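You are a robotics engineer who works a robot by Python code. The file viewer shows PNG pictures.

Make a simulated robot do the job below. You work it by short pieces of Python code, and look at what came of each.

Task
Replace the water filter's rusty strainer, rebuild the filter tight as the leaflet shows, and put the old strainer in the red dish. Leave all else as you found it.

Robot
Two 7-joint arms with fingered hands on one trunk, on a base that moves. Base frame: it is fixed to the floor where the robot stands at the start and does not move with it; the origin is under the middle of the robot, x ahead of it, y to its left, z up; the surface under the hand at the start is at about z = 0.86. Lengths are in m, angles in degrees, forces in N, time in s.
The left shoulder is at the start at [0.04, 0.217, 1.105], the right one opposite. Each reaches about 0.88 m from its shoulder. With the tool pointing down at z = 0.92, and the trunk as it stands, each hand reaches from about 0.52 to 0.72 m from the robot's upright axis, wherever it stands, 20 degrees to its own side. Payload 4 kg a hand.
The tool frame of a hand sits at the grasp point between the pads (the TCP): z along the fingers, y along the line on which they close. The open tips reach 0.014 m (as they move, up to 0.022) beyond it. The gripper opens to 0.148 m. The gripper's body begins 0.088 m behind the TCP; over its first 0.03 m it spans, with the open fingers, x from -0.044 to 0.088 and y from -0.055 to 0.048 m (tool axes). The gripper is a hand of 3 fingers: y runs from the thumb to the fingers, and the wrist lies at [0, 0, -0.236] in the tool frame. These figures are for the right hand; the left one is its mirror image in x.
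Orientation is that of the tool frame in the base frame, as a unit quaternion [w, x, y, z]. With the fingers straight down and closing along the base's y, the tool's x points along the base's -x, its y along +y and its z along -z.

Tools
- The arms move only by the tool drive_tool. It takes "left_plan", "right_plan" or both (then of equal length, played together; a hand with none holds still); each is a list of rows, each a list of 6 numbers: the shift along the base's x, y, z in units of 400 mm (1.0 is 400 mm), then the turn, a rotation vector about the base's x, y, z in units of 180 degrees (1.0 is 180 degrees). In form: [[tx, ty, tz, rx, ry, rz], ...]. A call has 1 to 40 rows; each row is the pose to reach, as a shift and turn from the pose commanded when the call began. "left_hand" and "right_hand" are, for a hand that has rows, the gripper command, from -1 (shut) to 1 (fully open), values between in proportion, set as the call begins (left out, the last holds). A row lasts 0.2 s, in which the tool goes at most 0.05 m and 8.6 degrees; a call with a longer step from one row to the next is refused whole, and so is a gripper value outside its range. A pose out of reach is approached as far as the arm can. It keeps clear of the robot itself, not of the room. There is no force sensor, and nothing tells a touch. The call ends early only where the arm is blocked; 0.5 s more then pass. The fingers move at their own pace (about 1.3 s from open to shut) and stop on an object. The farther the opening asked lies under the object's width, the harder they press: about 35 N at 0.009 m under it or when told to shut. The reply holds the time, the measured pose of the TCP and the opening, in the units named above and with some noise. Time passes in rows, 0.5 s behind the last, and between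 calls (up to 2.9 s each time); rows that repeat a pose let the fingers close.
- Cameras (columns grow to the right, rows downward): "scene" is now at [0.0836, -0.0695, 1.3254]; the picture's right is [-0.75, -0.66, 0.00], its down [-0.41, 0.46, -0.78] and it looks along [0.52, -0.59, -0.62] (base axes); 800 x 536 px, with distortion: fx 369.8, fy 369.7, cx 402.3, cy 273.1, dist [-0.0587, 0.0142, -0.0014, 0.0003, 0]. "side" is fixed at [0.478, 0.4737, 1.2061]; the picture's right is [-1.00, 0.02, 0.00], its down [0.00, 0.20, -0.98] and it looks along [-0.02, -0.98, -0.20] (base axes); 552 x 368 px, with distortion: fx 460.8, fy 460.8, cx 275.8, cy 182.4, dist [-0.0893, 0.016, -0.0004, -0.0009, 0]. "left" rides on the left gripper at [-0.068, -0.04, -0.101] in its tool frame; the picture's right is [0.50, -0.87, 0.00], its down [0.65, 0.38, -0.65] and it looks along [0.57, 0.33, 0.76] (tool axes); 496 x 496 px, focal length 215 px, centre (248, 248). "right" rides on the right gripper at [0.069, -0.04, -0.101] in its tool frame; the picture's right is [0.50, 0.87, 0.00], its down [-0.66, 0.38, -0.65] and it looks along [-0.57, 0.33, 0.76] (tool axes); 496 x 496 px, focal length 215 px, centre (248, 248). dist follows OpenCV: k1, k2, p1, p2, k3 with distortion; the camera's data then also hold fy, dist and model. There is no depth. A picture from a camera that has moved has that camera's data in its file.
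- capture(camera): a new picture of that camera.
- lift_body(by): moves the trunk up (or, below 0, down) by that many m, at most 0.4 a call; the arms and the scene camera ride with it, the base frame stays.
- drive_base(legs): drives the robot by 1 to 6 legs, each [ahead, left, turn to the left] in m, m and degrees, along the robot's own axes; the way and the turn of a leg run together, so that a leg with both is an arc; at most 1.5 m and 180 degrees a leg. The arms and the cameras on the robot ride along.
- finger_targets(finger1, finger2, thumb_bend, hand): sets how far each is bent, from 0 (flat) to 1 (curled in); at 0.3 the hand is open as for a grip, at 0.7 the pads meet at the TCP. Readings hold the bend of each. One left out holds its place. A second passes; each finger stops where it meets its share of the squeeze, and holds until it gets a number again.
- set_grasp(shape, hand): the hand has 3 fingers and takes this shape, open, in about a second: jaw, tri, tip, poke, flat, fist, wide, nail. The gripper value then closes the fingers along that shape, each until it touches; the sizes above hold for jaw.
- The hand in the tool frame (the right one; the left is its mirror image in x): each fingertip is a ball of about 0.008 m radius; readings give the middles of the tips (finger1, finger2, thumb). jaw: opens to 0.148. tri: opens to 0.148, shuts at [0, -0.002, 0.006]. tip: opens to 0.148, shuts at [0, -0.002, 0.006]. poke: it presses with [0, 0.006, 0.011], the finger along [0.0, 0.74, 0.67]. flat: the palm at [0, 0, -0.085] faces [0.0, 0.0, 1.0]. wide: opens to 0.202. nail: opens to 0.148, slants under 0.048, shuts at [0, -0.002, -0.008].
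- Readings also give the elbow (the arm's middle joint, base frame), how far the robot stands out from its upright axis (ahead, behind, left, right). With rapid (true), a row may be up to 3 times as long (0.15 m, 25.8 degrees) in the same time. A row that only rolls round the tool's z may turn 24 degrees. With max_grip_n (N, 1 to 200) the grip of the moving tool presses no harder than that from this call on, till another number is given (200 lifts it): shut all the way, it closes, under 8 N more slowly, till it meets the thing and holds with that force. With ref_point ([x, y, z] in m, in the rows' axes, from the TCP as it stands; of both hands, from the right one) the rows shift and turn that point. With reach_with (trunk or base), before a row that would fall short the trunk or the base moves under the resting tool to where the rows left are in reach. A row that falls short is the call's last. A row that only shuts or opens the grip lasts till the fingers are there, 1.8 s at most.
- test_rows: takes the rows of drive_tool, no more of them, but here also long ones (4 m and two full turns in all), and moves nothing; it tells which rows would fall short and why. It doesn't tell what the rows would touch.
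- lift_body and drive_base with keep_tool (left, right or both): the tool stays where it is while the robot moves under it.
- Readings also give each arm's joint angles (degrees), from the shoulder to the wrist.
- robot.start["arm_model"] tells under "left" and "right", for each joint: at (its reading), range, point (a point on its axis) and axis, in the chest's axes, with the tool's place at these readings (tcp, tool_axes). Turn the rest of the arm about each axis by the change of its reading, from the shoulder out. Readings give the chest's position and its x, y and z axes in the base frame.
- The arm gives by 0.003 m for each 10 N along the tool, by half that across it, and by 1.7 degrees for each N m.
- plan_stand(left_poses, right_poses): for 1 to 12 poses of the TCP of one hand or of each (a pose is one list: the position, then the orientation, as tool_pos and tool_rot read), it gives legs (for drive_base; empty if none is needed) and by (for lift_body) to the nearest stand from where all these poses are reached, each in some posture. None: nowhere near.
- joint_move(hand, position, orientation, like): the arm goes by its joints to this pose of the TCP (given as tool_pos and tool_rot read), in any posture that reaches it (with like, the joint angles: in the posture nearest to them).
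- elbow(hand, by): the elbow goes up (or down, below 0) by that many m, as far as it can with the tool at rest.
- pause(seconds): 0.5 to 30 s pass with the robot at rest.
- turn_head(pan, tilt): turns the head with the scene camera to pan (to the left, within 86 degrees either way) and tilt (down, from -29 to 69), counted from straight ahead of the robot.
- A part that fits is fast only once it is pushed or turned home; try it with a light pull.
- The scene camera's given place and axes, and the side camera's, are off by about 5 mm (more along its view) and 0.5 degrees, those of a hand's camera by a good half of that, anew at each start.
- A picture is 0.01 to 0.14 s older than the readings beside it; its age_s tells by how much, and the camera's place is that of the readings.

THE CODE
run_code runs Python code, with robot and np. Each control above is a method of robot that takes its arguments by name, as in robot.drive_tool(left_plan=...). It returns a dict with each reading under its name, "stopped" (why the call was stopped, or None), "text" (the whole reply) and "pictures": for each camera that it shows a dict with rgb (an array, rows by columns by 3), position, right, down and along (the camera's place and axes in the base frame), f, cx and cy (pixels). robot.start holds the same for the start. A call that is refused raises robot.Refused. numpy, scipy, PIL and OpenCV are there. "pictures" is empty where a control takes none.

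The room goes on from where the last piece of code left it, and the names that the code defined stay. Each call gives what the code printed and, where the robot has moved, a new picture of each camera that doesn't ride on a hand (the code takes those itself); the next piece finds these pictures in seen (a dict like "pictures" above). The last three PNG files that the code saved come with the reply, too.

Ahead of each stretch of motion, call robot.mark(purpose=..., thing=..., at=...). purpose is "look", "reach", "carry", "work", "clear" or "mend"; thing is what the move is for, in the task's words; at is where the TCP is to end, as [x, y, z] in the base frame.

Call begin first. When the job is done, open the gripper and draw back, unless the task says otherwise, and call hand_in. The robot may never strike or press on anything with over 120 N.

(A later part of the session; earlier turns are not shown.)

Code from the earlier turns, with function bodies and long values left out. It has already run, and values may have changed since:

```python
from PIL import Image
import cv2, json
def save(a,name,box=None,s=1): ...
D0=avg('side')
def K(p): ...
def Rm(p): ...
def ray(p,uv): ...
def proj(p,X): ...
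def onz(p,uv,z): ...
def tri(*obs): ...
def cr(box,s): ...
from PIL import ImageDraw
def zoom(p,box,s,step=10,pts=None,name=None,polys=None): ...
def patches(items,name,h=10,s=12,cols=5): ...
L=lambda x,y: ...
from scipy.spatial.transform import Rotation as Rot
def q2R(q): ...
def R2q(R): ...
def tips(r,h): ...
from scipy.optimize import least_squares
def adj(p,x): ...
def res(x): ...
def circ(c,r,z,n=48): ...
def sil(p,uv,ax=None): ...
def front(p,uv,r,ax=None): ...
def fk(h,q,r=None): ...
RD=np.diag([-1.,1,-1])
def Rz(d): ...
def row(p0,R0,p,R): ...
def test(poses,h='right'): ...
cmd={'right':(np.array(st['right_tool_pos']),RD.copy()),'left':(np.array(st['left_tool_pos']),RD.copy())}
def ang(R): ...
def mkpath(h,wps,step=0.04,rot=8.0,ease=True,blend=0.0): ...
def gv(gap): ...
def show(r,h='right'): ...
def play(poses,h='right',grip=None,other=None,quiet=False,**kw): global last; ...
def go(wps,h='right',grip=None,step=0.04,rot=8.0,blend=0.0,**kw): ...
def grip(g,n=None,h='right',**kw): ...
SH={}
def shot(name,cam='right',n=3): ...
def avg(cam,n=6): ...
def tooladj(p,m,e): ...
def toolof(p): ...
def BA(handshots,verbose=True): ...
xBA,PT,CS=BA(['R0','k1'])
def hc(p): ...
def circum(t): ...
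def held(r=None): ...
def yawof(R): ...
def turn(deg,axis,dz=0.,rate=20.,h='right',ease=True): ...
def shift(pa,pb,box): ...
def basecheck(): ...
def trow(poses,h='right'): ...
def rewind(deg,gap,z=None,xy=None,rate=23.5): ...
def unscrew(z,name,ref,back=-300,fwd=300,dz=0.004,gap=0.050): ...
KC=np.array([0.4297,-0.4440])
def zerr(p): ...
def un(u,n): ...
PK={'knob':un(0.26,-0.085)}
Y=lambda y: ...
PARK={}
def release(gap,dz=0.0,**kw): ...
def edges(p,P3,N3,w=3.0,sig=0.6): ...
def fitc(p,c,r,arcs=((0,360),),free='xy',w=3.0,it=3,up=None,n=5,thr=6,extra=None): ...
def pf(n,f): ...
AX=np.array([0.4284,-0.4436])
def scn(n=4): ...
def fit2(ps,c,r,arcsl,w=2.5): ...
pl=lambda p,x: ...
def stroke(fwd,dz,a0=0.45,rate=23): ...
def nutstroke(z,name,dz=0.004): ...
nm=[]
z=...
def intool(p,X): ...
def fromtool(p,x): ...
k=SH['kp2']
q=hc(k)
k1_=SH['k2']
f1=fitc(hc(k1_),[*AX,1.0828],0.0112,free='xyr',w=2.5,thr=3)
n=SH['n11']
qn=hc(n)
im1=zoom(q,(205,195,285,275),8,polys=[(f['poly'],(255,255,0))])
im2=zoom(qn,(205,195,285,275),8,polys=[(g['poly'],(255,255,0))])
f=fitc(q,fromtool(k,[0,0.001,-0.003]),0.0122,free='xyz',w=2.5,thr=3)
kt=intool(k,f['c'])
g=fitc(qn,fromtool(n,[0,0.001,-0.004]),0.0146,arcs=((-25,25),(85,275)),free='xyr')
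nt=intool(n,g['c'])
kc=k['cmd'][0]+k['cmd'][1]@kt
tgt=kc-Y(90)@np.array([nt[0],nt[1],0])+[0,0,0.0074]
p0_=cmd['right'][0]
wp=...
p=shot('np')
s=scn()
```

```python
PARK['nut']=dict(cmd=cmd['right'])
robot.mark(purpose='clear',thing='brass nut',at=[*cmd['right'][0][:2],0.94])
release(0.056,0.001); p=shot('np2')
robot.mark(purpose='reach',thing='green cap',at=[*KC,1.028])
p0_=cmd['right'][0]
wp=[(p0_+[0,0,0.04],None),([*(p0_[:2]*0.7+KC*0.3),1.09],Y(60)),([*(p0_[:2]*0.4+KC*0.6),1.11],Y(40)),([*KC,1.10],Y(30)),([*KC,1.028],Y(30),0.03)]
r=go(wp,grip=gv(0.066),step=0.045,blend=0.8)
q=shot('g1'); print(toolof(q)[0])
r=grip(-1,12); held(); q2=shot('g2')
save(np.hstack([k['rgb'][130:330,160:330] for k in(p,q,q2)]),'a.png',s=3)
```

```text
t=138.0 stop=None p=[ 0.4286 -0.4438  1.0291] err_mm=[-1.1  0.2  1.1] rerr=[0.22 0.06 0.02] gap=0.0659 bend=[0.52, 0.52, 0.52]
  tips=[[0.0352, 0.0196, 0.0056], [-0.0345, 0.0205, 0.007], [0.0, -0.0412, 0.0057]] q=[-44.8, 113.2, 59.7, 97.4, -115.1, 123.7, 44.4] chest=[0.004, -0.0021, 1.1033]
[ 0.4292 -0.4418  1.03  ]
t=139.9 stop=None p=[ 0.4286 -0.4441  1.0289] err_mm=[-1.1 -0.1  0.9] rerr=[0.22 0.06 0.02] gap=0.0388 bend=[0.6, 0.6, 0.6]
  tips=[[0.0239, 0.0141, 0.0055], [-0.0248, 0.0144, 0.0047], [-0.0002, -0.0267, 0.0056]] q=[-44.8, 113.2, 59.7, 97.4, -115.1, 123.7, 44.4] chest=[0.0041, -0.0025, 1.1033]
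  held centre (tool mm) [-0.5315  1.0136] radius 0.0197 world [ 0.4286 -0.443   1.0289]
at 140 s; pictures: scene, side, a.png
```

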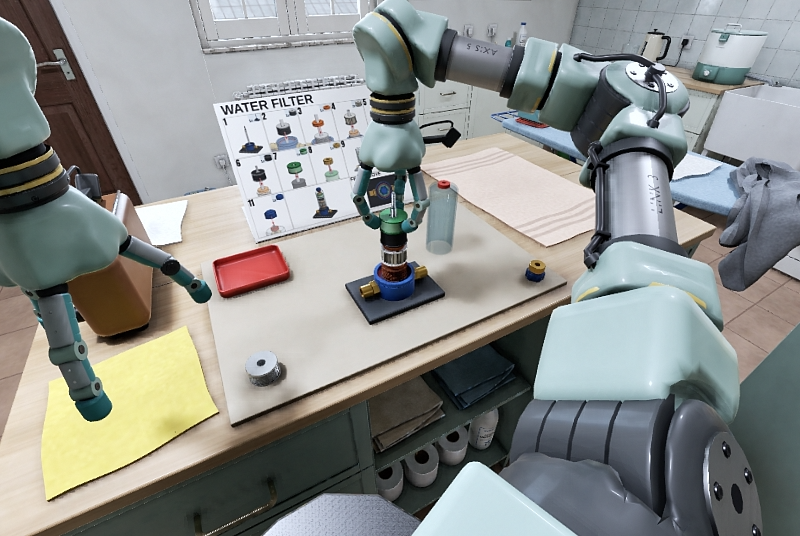

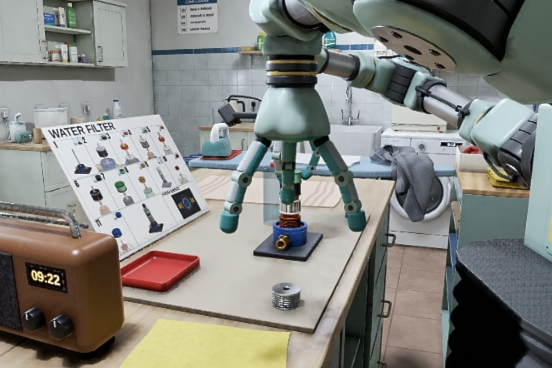

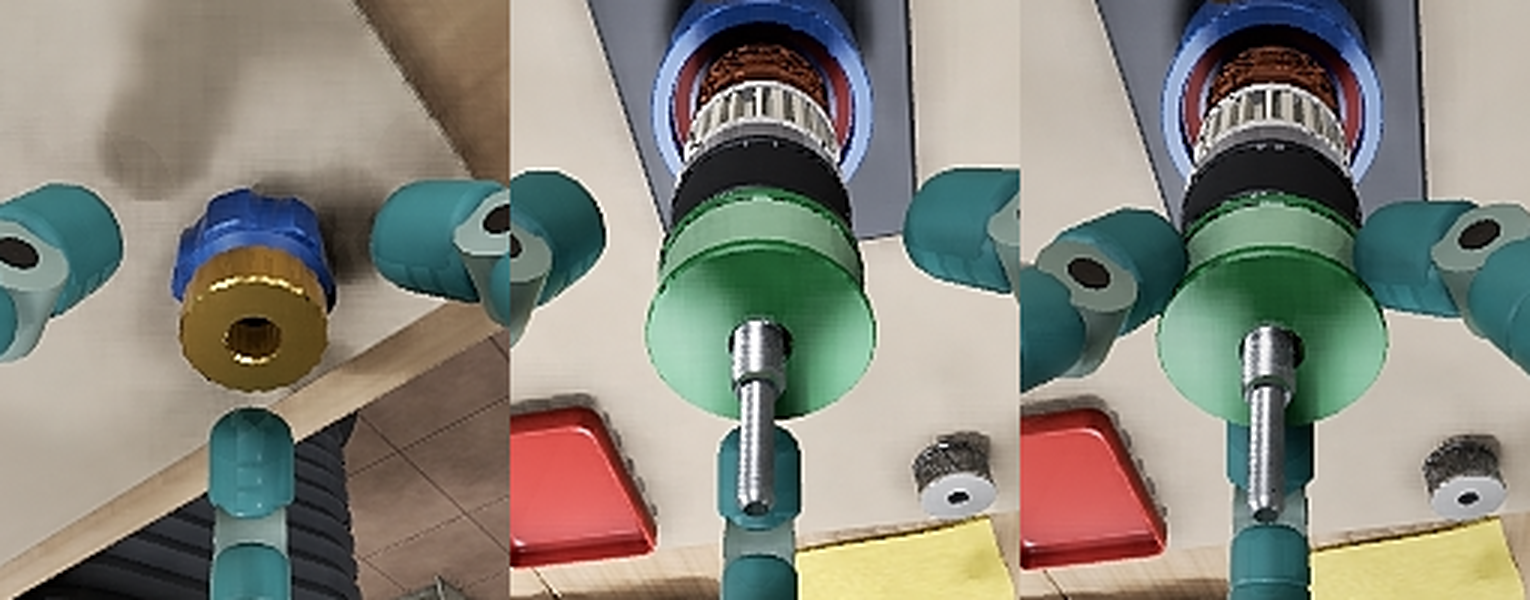

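```python
MAT=0.8742  # commanded-frame height of the mat
PK['green']=un(0.165,-0.07); G=PK['green']
robot.mark(purpose='carry',thing='green cap, off the rod to the mat',at=[*G,0.887])
wp=[([*KC,1.108],None,0.018),([*(KC*0.45+G*0.55),1.10],None),([*G,1.02],None),([*G,0.902],None),([*G,MAT+0.0128],None,0.007)]
ps=mkpath('right',wp,step=0.04,blend=0.7); print(np.array([p for p,R in ps])[:9]); t=trow(ps); print(t)
assert 'every row' in t
r=play(ps); held(); p=shot('gp'); print(zerr(p))
s,d=basecheck(); save(p['rgb'][130:330,160:330],'a.png',s=4); zoom(s,(365,185,425,300),8,name='c.png')
```

```text
[[ 0.4297 -0.444   1.0336]
 [ 0.4297 -0.444   1.0491]
 [ 0.4297 -0.444   1.0665]
 [ 0.4297 -0.444   1.0838]
 [ 0.4283 -0.4455  1.1   ]
 [ 0.4135 -0.4613  1.1058]
 [ 0.3877 -0.4889  1.103 ]
 [ 0.3631 -0.5152  1.0947]
 [ 0.343  -0.5367  1.0722]]
every row is in reach
right fingertips at the last pose, as now bent (base frame): [[0.278, -0.575, 0.882], [0.319, -0.551, 0.882], [0.318, -0.598, 0.881]]
t=144.7 stop=None p=[ 0.304  -0.5756  0.8891] err_mm=[-2.935 -0.37   2.1  ] rerr=[-0.03  0.11  0.02] gap=0.0391 bend=[0.6, 0.6, 0.6]
  tips=[[0.0239, 0.0141, 0.0055], [-0.0248, 0.0144, 0.0047], [-0.0002, -0.0267, 0.0056]] q=[52.8, 99.4, -54.5, 105.6, -118.3, 105.4, 34.8] chest=[0.0035, -0.0032, 1.1021]
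  held centre (tool mm) [-0.5315  1.0136] radius 0.0197 world [ 0.304  -0.5745  0.8891]
2.6244011294114244
base shift px side [ 0.23 -0.04] [ 0.21 -0.16] scene [-0.1  -0.83] [ 0.15 -0.78] [-0.24 -0.41] ref [-0.73 -0.78]
at 145 s; pictures: scene, side, a.png, c.png
```

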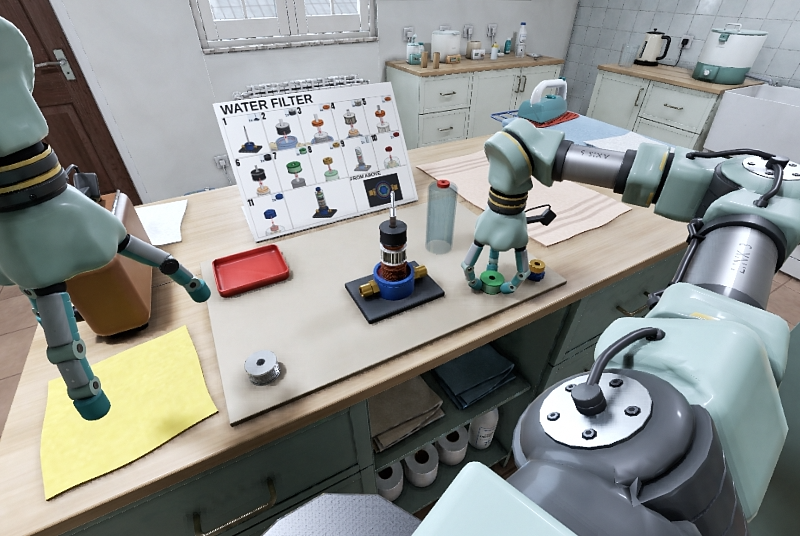

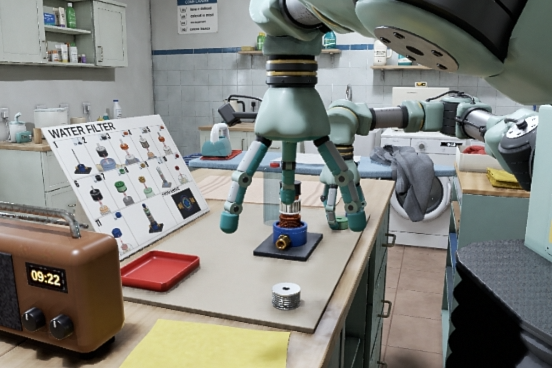

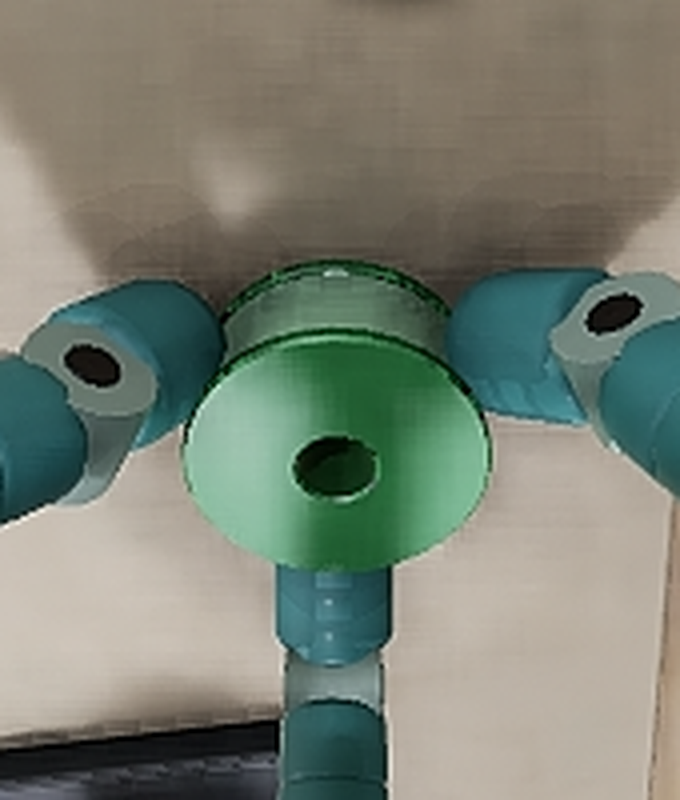

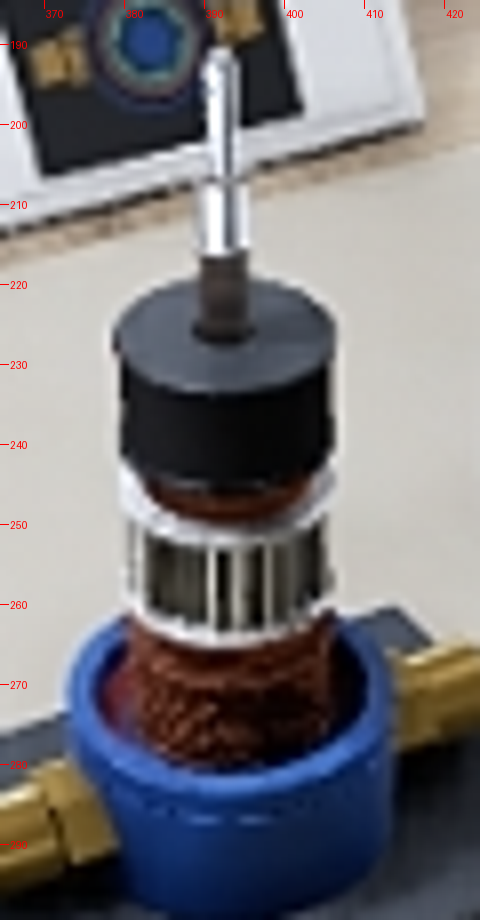

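```python
PARK['green']=dict(cmd=cmd['right'])
robot.mark(purpose='clear',thing='green cap',at=[*G,0.94])
release(0.064,0.001); p=shot('gp2')
robot.mark(purpose='reach',thing='carbon block',at=[*KC,1.005])
p0_=cmd['right'][0]
wp=[(p0_+[0,0,0.10],None),([*(p0_[:2]*0.72+KC*0.28),1.10],None),([*KC,1.108],None),([*KC,1.005],None,0.03)]
r=go(wp,grip=gv(0.064),step=0.045,blend=0.7)
q=shot('c1'); print(toolof(q)[0])
r=grip(-1,12); held(); q2=shot('c2')
save(np.hstack([p['rgb'][130:450,160:330],q['rgb'][130:450,160:330],q2['rgb'][130:450,160:330]]),'a.png',s=3)
s=scn(); zoom(s,(340,130,450,300),6,name='b.png',pts=proj(s,[fromtool(q2,[0,0,-0.085])]))
```

```text
t=149.8 stop=None p=[ 0.4283 -0.4441  1.004 ] err_mm=[-1.4 -0.1 -1. ] rerr=[-0.03  0.11  0.02] gap=0.0645 bend=[0.53, 0.53, 0.53]
  tips=[[0.0352, 0.0201, 0.0054], [-0.0343, 0.02, 0.0064], [-0.0004, -0.0408, 0.0061]] q=[-25.8, 123.7, 22.5, 99.6, -89.5, 93.9, 52.8] chest=[0.0048, -0.0026, 1.1037]
[ 0.4282 -0.4418  1.0061]
t=151.4 stop=None p=[ 0.4285 -0.444   1.0042] err_mm=[-1.2  0.  -0.8] rerr=[-0.03  0.11  0.02] gap=0.041 bend=[0.6, 0.6, 0.59]
  tips=[[0.0236, 0.0145, 0.0054], [-0.0239, 0.0146, 0.0054], [-0.001, -0.0254, 0.0053]] q=[-25.7, 123.7, 22.5, 99.6, -89.5, 93.9, 52.8] chest=[0.0049, -0.0024, 1.1037]
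  held centre (tool mm) [-0.1772  1.6262] radius 0.019 world [ 0.4278 -0.4425  1.0042]
at 151 s; pictures: scene, side, a.png, b.png
```

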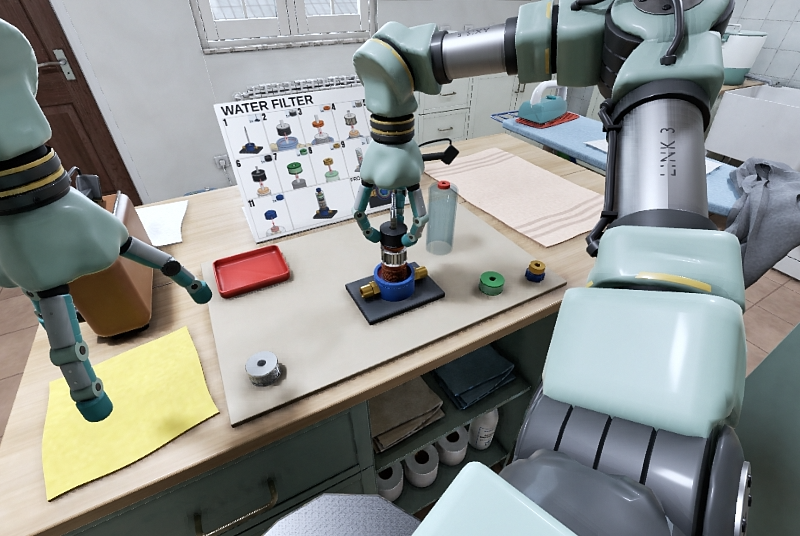

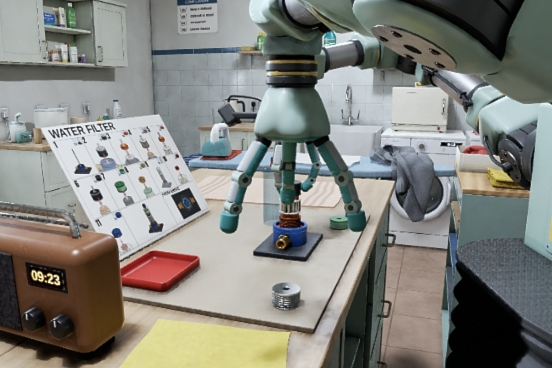

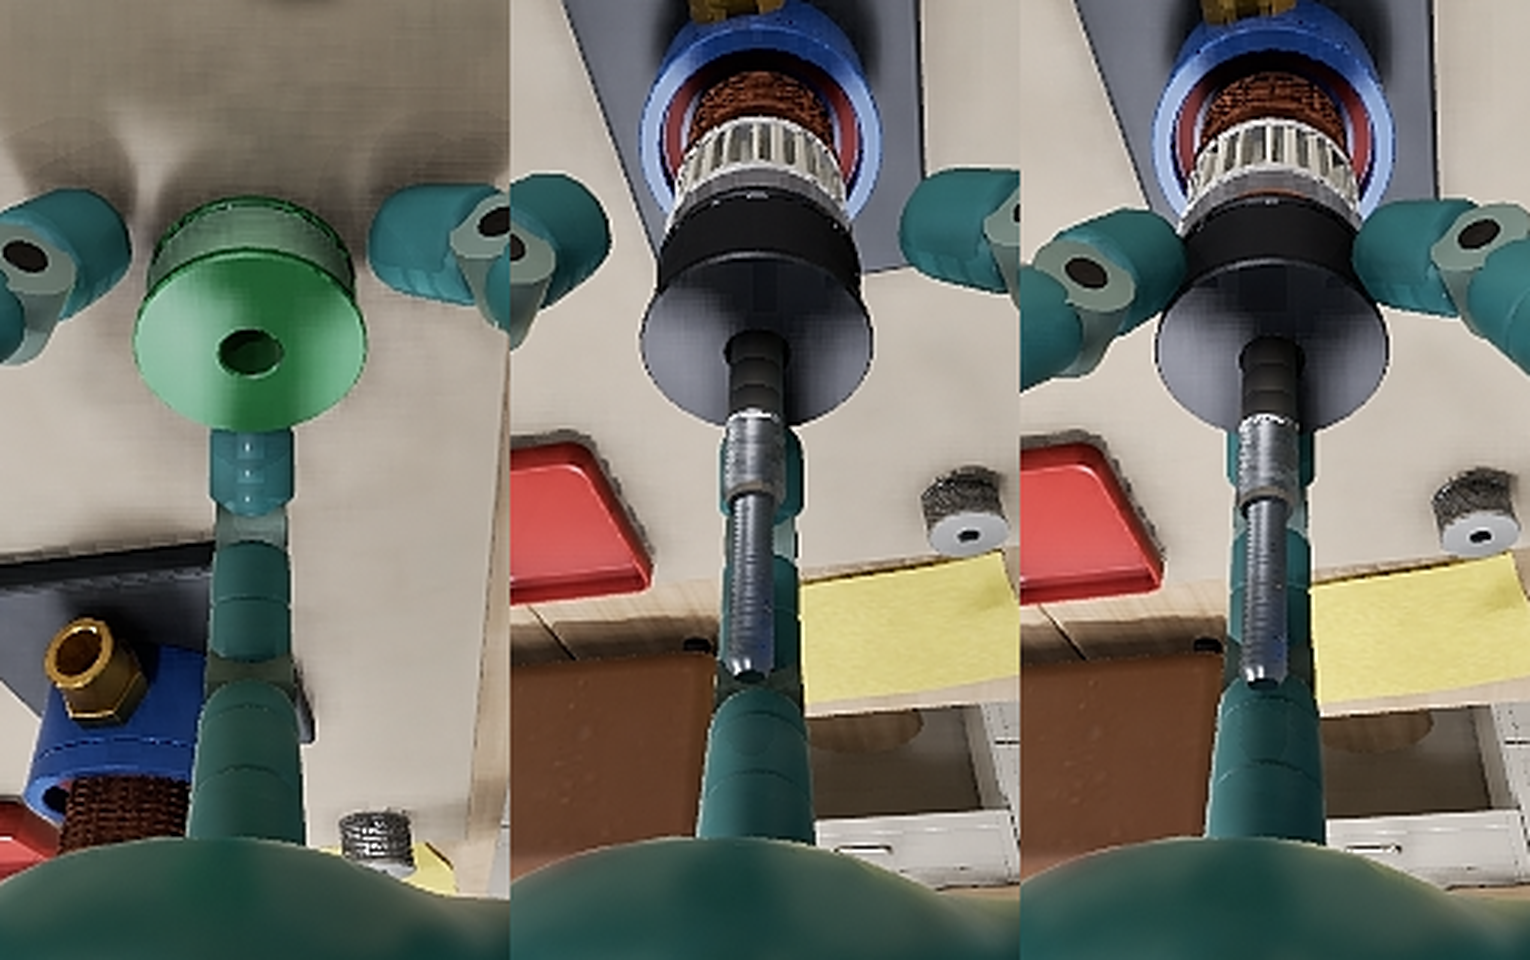

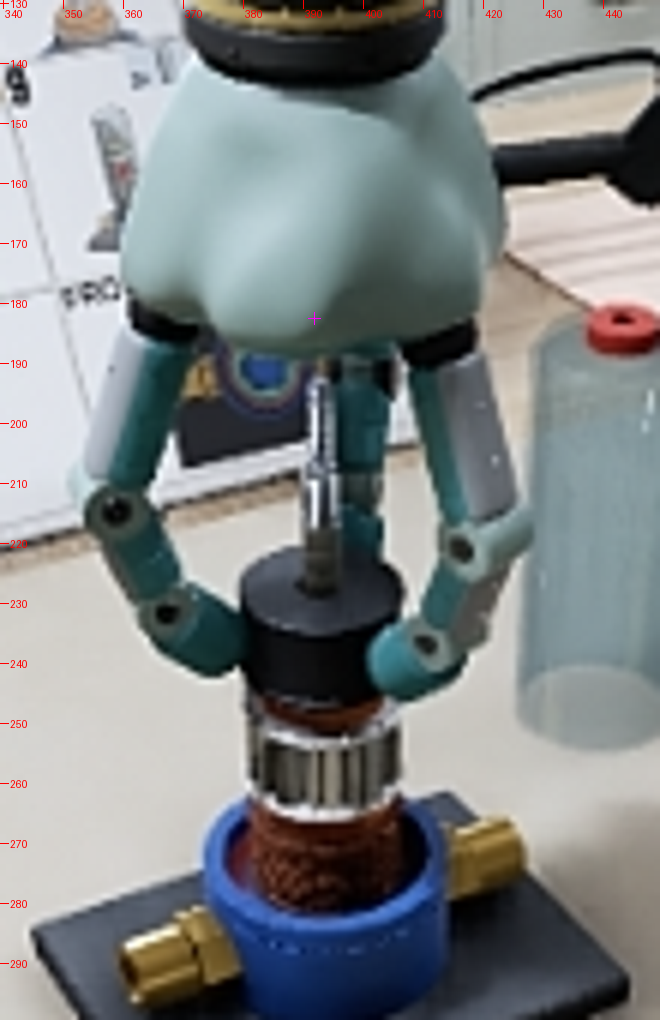

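```python
PK['carbon']=un(0.25,0.01); G=PK['carbon']
robot.mark(purpose='carry',thing='carbon block, off the rod to the mat',at=[*G,0.891])
wp=[([*KC,1.112],None,0.02),([*(KC*0.35+G*0.65+[-0.015,0]),1.10],None),([*G,1.03],None),([*G,0.906],None),([*G,MAT+0.0165],None,0.007)]
ps=mkpath('right',wp,step=0.04,blend=0.7); t=trow(ps); print(t)
print(min(np.linalg.norm(p[:2]-PK['bowl']) for p,R in ps))
assert 'every row' in t
r=play(ps); held(); p=shot('cp'); print(zerr(p))
s,d=basecheck(); save(p['rgb'][130:330,160:330],'a.png',s=4); zoom(s,(365,185,425,300),8,name='c.png')
```

```text
every row is in reach
right fingertips at the last pose, as now bent (base frame): [[0.324, -0.682, 0.886], [0.366, -0.658, 0.886], [0.365, -0.705, 0.886]]
0.0918347464249573
t=156.1 stop=None p=[ 0.3532 -0.6828  0.8908] err_mm=[ 0.05 -0.39  0.1 ] rerr=[-0.03  0.11  0.02] gap=0.0404 bend=[0.6, 0.6, 0.6]
  tips=[[0.0236, 0.0145, 0.0054], [-0.0239, 0.0146, 0.0054], [-0.001, -0.0254, 0.0053]] q=[-18.1, 104.0, 1.1, 72.3, -99.5, 92.8, 15.1] chest=[0.0045, -0.0031, 1.1033]
  held centre (tool mm) [-0.1772  1.6262] radius 0.019 world [ 0.3525 -0.6813  0.8908]
0.0916507658857979
base shift px side [ 0.27 -0.05] [ 0.23 -0.33] scene [ 0.04 -0.03] [0.46 0.03] [0.03 0.16] ref [-0.24  0.25]
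at 156 s; pictures: scene, side, a.png, c.png
```

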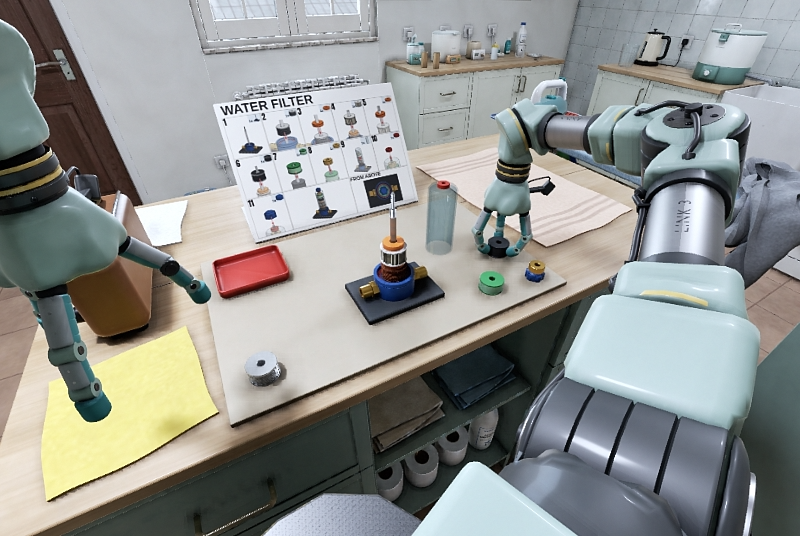

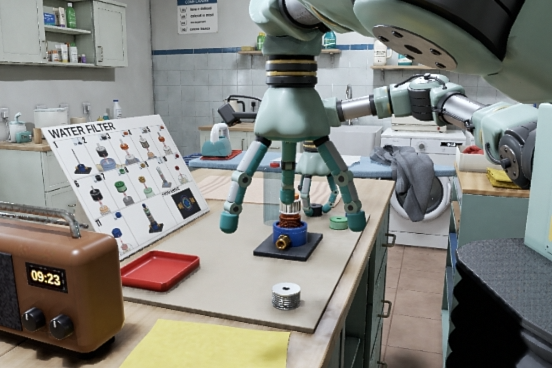

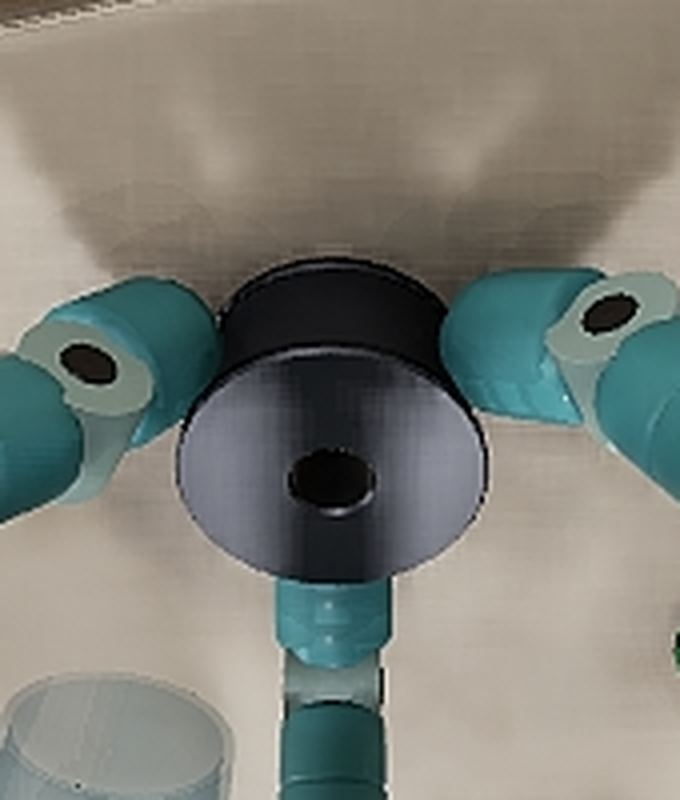

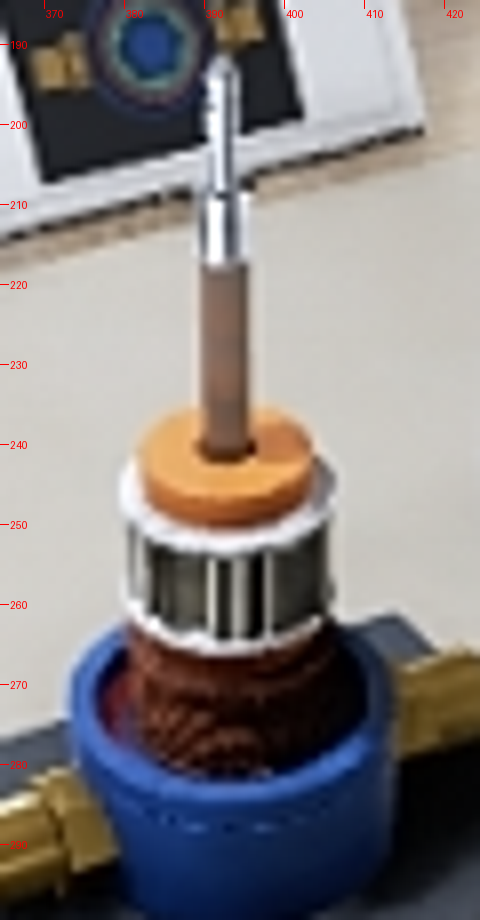

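```python
def RT(th,lam=160.):
    l=np.radians(lam); return Rot.from_rotvec(np.radians(th)*np.array([-np.sin(l),np.cos(l),0])).as_matrix()@Y(lam-150)
GD=np.array([np.cos(np.radians(210)),np.sin(np.radians(210)),0])
PP=0.020*GD+[0,0,-0.002]
def TP(xy,z,th=24.,lam=160.,P=None):
    R=RT(th,lam); return (np.r_[xy,z]-R@(PP if P is None else P),R)
print(TP(KC,0.974))
p0_=cmd['right'][0]; G=PK['carbon']
seq=[(p0_+[0,0,0.12],Y(30)),(np.array([0.36,-0.54,1.10]),RT(14,168)),TP(KC,1.125),TP(KC,0.974),TP(KC,0.939),TP(KC,1.12),TP(G,1.05),TP(G,0.924)]
print(trow(seq))
print(trow(seq[:5]+[TP(KC,1.03,0),TP(KC,1.115,0),TP([0.56,-0.35],1.08,5),TP([0.66,-0.305],0.97,5),TP([0.66,-0.305],0.90,5),(np.array([0.66,-0.305,0.905]),Y(10)),(np.array([0.66,-0.305,0.94]),Y(10)),(np.array([0.448,-0.185,0.94]),Y(10))]))
pl0=cmd['left'][0]
for t_ in ([0.33,0.17,1.10],[0.30,0.10,1.10],[0.34,0.25,1.08]):
    print(t_,trow([(np.array(t_),RD)],'left')[:200])
s=scn()
print('seal2',fit2([s],[*AX,0.9875],0.017,[((-150,150),)]), sil(s,(381.8,241.5)),sil(s,(403.8,241.5)))
```

```text
(array([ 0.4133, -0.438 ,  0.964 ]), array([[-0.9145, -0.133 ,  0.3822],
       [-0.1993,  0.97  , -0.1391],
       [-0.3522, -0.2034, -0.9135]]))
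every row is in reach
right fingertips at the last pose, as now bent (base frame): [[0.313, -0.668, 0.898], [0.357, -0.659, 0.915], [0.341, -0.702, 0.915]]
right hand would fall short: row 9, 10, 11, 12, 13 (row 9: joint 1, 2 at its end (1 is at the shoulder); short by 0.026 m and 0.0 degrees; another posture of the arm reaches the last pose; with reach_with the robot looks for a place from which the rows are in reach)
right fingertips at the last pose, as now bent (base frame): [[0.42, -0.175, 0.935], [0.468, -0.167, 0.935], [0.451, -0.21, 0.935]]
[0.33, 0.17, 1.1] every row is in reach
left fingertips at the last pose, as now bent (base frame): [[0.4, 0.213, 1.096], [0.258, 0.212, 1.096], [0.329, 0.089, 1.096]]
[0.3, 0.1, 1.1] every row is in reach
left fingertips at the last pose, as now bent (base frame): [[0.37, 0.143, 1.096], [0.228, 0.142, 1.096], [0.299, 0.019, 1.096]]
[0.34, 0.25, 1.08] every row is in reach
left fingertips at the last pose, as now bent (base frame): [[0.41, 0.293, 1.076], [0.268, 0.292, 1.076], [0.339, 0.169, 1.076]]
seal2 (array([ 7.4483, -7.9941, -5.8443,  0.3767]), np.float64(0.1309277149772355)) (0.0184, 0.987) (-0.0179, 0.9866)
at 156 s; pictures: scene, side
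```

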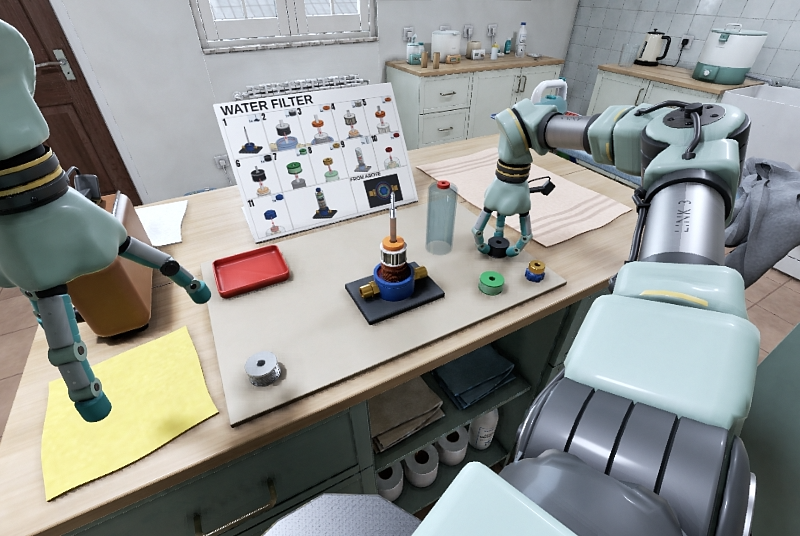

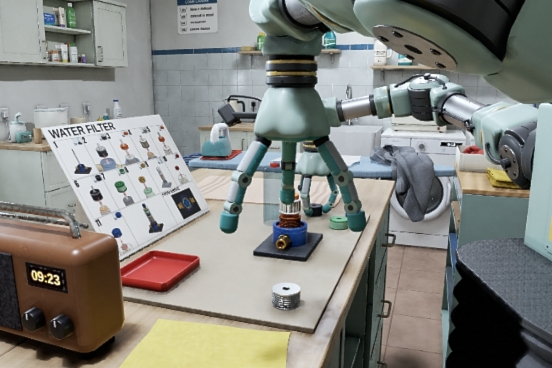

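```python
robot.mark(purpose='clear',thing='carbon block',at=[*G,0.96])
play([(p0_+[0,0,-0.0008],Y(30))],quiet=True); PARK['carbon']=dict(cmd=cmd['right'])
release(0.064); p=shot('cp2')
robot.mark(purpose='reach',thing='pleated cartridge with its seal',at=list(TP(KC,0.974)[0]))
wp=[(p0_+[0,0,0.12],Y(28)),(np.array([0.345,-0.60,1.09]),RT(10,170)),(np.array([0.385,-0.49,1.115]),RT(21,162)),TP(KC,1.12),TP(KC,1.0)+(0.03,)]
ps=mkpath('right',wp,step=0.045,blend=0.7); pl=mkpath('left',[([0.33,0.12,1.09],None)],step=0.025)
t=trow(ps); print(t); assert 'every row' in t
r=play(ps,grip=gv(0.068),other=('left',pl)); q=shot('p1'); d=avg('side',4)
Dn=adj(D0,xBA[6:12]); Dn['rgb']=d['rgb']
zoom(Dn,(255,95,365,265),6,name='b.png',pts=proj(Dn,[[*AX,1.076],[*AX,1.10],[*AX,1.12]]))
qq=hc(q); zoom(qq,(120,100,400,440),3,name='a.png',pts=proj(qq,[[*AX,z] for z in (1.076,1.049,0.9875)]),step=20)
```

```text
every row is in reach
right fingertips at the last pose, as now bent (base frame): [[0.38, -0.426, 0.969], [0.443, -0.413, 0.993], [0.419, -0.477, 0.993]]
t=162.6 stop=None p=[ 0.411  -0.4396  0.9913] err_mm=[-2.2954 -1.5708  1.2618] rerr=[ 0.01  0.05 -0.15] gap=0.068 bend=[0.52, 0.52, 0.52]
  tips=[[0.0354, 0.0212, 0.0059], [-0.0367, 0.0204, 0.0049], [0.0005, -0.0425, 0.006]] q=[-7.9, 108.9, 15.5, 126.8, -117.7, 86.6, 99.1] chest=[0.0046, -0.0007, 1.1047]
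at 163 s; pictures: scene, side, b.png, a.png
```

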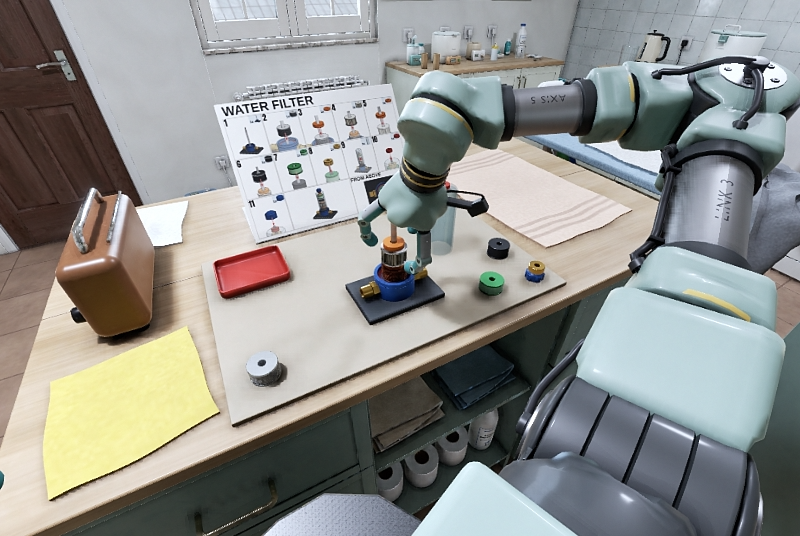

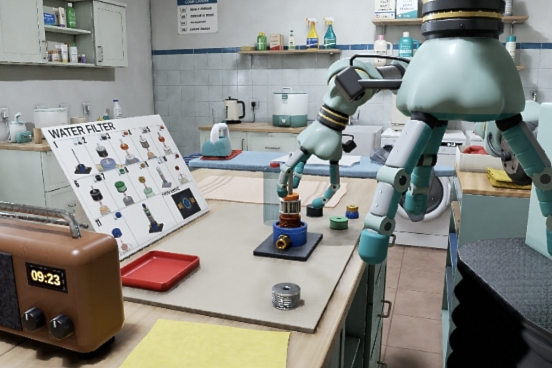

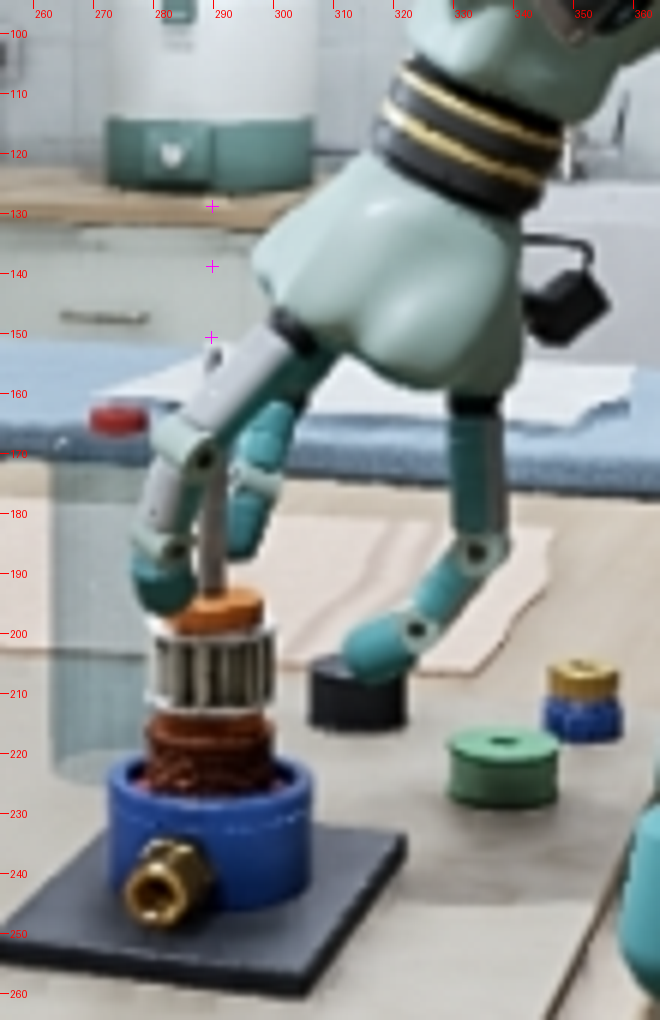

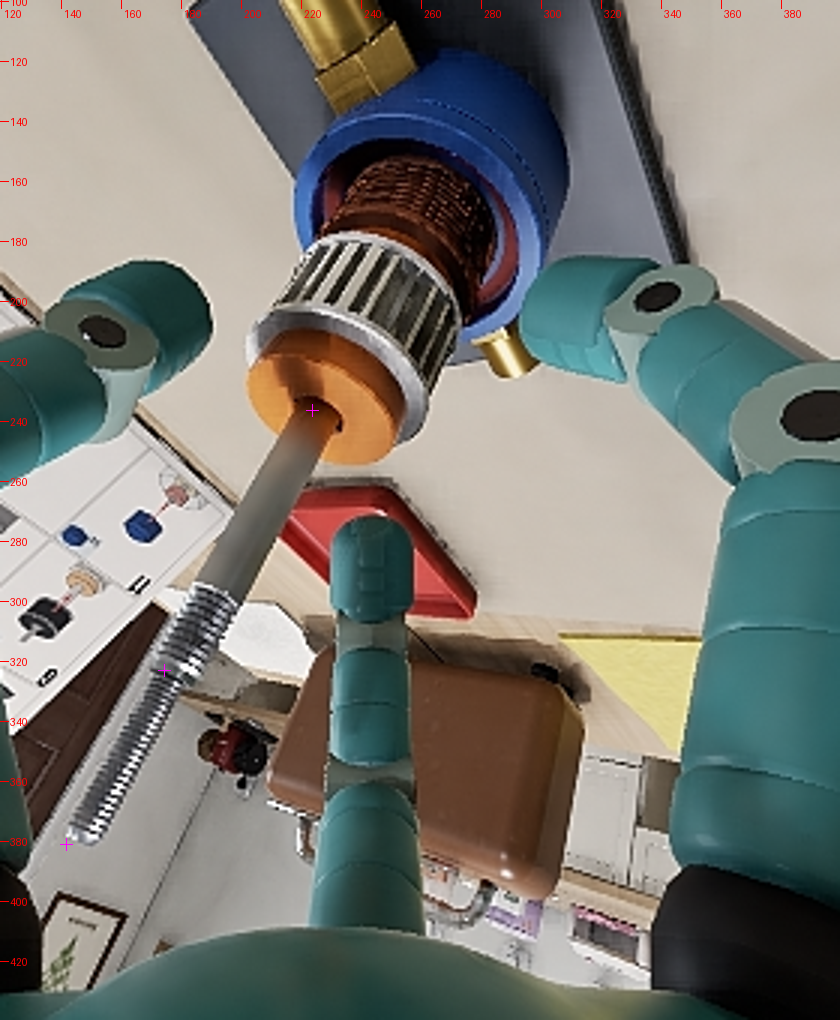

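```python
pc=np.mean([PT[k] for k in('p1','p2','p3','p4')],0); ue=(PT['p3']-PT['p1']+PT['p4']-PT['p2'])/2; ue[2]=0; ue/=np.linalg.norm(ue); ne=np.cross([0,0,1],ue)
def teal(p,uv):
    im=p['rgb'].astype(int); m=((im[...,1]-im[...,0]>22)&(im[...,2]-im[...,0]>22)&(np.abs(im[...,1]-im[...,2])<22)).astype(np.uint8); m=cv2.dilate(cv2.morphologyEx(m,cv2.MORPH_OPEN,np.ones((3,3),np.uint8)),np.ones((7,7),np.uint8))
    u=np.round(uv).astype(int); ins=(u[:,0]>3)&(u[:,0]<im.shape[1]-4)&(u[:,1]>3)&(u[:,1]<im.shape[0]-4); o=np.ones(len(uv),bool); o[ins]=m[u[ins,1],u[ins,0]]>0; return o
def occl(cam,P3,occ):
    bad=np.zeros(len(P3),bool)
    for c_,r_,z0,z1 in occ:
        for z in np.linspace(z0,z1,12):
            t=(z-cam[2])/(P3[:,2]-cam[2]); X=cam+(P3-cam)*t[:,None]
            bad|=(t>0)&(t<0.995)&(np.linalg.norm(X[:,:2]-np.array(c_)[:2],axis=1)<r_+0.0015)
    return bad
def locate(sh,top,occ=(),rod=True,tip=None,draw=None):
    "true hand position against the filter; top = height of the stack on the rod"
    q=hc(sh); cam=np.array(q['position']); P=[];T=[];W=[]
    v=cam[:2]-AX; v/=np.linalg.norm(v); sd=np.array([-v[1],v[0],0]); dist=np.linalg.norm(cam[:2]-AX)
    th=np.radians(np.arange(0,360,4)); D_=np.c_[np.cos(th),np.sin(th),0*th]; keep=(D_[:,:2]@v<0.55)
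    P+=list(np.r_[AX,0.9233]+0.0354*D_[keep]); T+=list(np.c_[-np.sin(th),np.cos(th),0*th][keep])
    for dirn,hl,oth,hw in((ue,0.0737,ne,0.0535),(ne,0.0535,ue,0.0737)):
        for sg in(1,-1):
            out=(cam-np.r_[AX,0])@oth*sg>hw   # side face visible: use its lower edge
            if out: continue
            for t in np.linspace(-hl+0.005,hl-0.005,24): P.append(np.r_[AX,0.8843]+dirn*t+oth*sg*hw); T.append(dirn)
    P=np.array(P);T=np.array(T)
    oc=list(occ)+([(AX,0.0225,0.92,top)] if top>0.93 else [])+[(AX,0.005,0.92,1.076)]
    bad=occl(cam,P,oc); low=P[:,2]<0.9; bad|=low&occl(cam,P,[(AX,0.036,0.886,0.924),(AX+ue[:2]*0.047,0.012,0.893,0.912),(AX-ue[:2]*0.047,0.012,0.893,0.912),(AX+ue[:2]*0.06,0.01,0.893,0.912),(AX-ue[:2]*0.06,0.01,0.893,0.912)])
    P,T=P[~bad],T[~bad]; nb=len(P)
    if rod:
        Pr=[]
        for z in np.arange(top+0.008,1.072,0.003):
            if 1.031<z<1.053: continue
            for sg in(1,-1): Pr.append(np.r_[AX,z]+sg*sd*(0.0044 if z<1.04 else 0.0028))
        Pr=np.array(Pr)
        if len(Pr):
            Pr=Pr[~occl(cam,Pr,occ)]; P=np.vstack([P,Pr]); T=np.vstack([T,np.tile([0,0,1.],(len(Pr),1))])
    x=np.zeros(6)
    for w in(4,2.5,1.5):
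        c_=adj(q,x); ok=~teal(q,proj(c_,P)); E,nn,g=edges(c_,P[ok],T[ok],w); gk=g>8; Pk=P[ok][gk]
        def res(y):
            c_=adj(q,y); r=list(((proj(c_,Pk)-E[gk])*nn[gk]).sum(1)/0.5)
            r=list(np.sign(r)*np.sqrt(np.log1p(np.square(r))))
            if tip is not None: r+=list((proj(c_,[*AX,1.076])[0]-tip)/0.4)
            return np.r_[r,y[:3]/0.001,np.degrees(y[3:])/0.15]
        x=least_squares(res,x,x_scale=1e-3).x
    c_=adj(q,x); e=np.abs(((proj(c_,Pk)-E[gk])*nn[gk]).sum(1))
    t,R=toolof(sh); R2=Rot.from_rotvec(x[3:]).as_matrix()@R; t2=c_['position']+R2@R.T@(t-cam)
    c_['t'],c_['R']=t2,R2
    print('  locate: n',len(e),'med',np.median(e).round(2),'d',(x[:3]*1000).round(1),np.degrees(x[3:]).round(2),'TCP',t2,'minus cmd',((t2-sh['cmd'][0])*1000).round(1))
    if draw: 
        im=zoom(c_,(110,20,400,420),3,step=20); dd=ImageDraw.Draw(im)
        for u,v_ in proj(c_,Pk): dd.ellipse([(u-110+.5)*3-1,(v_-20+.5)*3-1,(u-110+.5)*3+1,(v_-20+.5)*3+1],fill=(255,0,255))
        im.save(draw)
    return c_
c1=locate(SH['c1'],1.0155,draw='b.png'); locate(SH['c2'],1.0155); locate(SH['g1'],1.037); locate(SH['b1'],1.05,rod=False); locate(SH['n1'],1.05)
c_=locate(SH['p1'],0.9875,draw='a.png')
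print('rod in tool at pinch level',c_['R'].T@(np.r_[AX,c_['t'][2]+0.01]-c_['t']))
pf('seal',fitc(c_,[*AX,0.9875],0.018,free='xyz')); pf('seal',fitc(c_,[*AX,0.9875],0.018,free='xyr'));pf('pleat top',fitc(c_,[*AX,0.979],0.0225,arcs=((-70,110),),free='xyz'))
```

```text
locate: n 86 med 0.52 d [ 0.7 -0.4 -2.9] [-0.08 -0.05  0.04] TCP [ 0.429  -0.4422  1.0032] minus cmd [-0.7  1.8 -1.8]
  locate: n 71 med 0.52 d [ 1.8 -1.  -4.4] [-0.05  0.07 -0.05] TCP [ 0.4301 -0.4428  1.0018] minus cmd [ 0.4  1.2 -3.2]
  locate: n 76 med 0.47 d [ 0.8 -0.6 -2.6] [ 0.03  0.12 -0.08] TCP [ 0.4299 -0.4424  1.0274] minus cmd [ 0.2  1.6 -0.6]
  locate: n 79 med 0.44 d [-0.2  0.  -2.9] [-0.09  0.02 -0.04] TCP [ 0.4284 -0.4423  1.0977] minus cmd [-1.3  1.7 -2.3]
  locate: n 89 med 0.22 d [ 0.2 -2.1 -4.8] [-0.05 -0.02 -0.04] TCP [ 0.429  -0.4452  1.0869] minus cmd [-0.7 -1.2 -3.1]
  locate: n 95 med 0.33 d [ 2.9 -0.8 -2.7] [ 0.12  0.04 -0.06] TCP [ 0.4152 -0.4377  0.9896] minus cmd [ 1.9  0.4 -0.5]
rod in tool at pinch level [-0.0145 -0.0095 -0.0033]
seal [ 0.4303 -0.4427  0.985 ] 0.018 med 0.23 69
seal [ 0.4267 -0.4437  0.9875] 0.0174 med 0.23 69
pleat top [ 0.4316 -0.442   0.9744] 0.0225 med 0.26 36
at 163 s; pictures: b.png, a.png
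```

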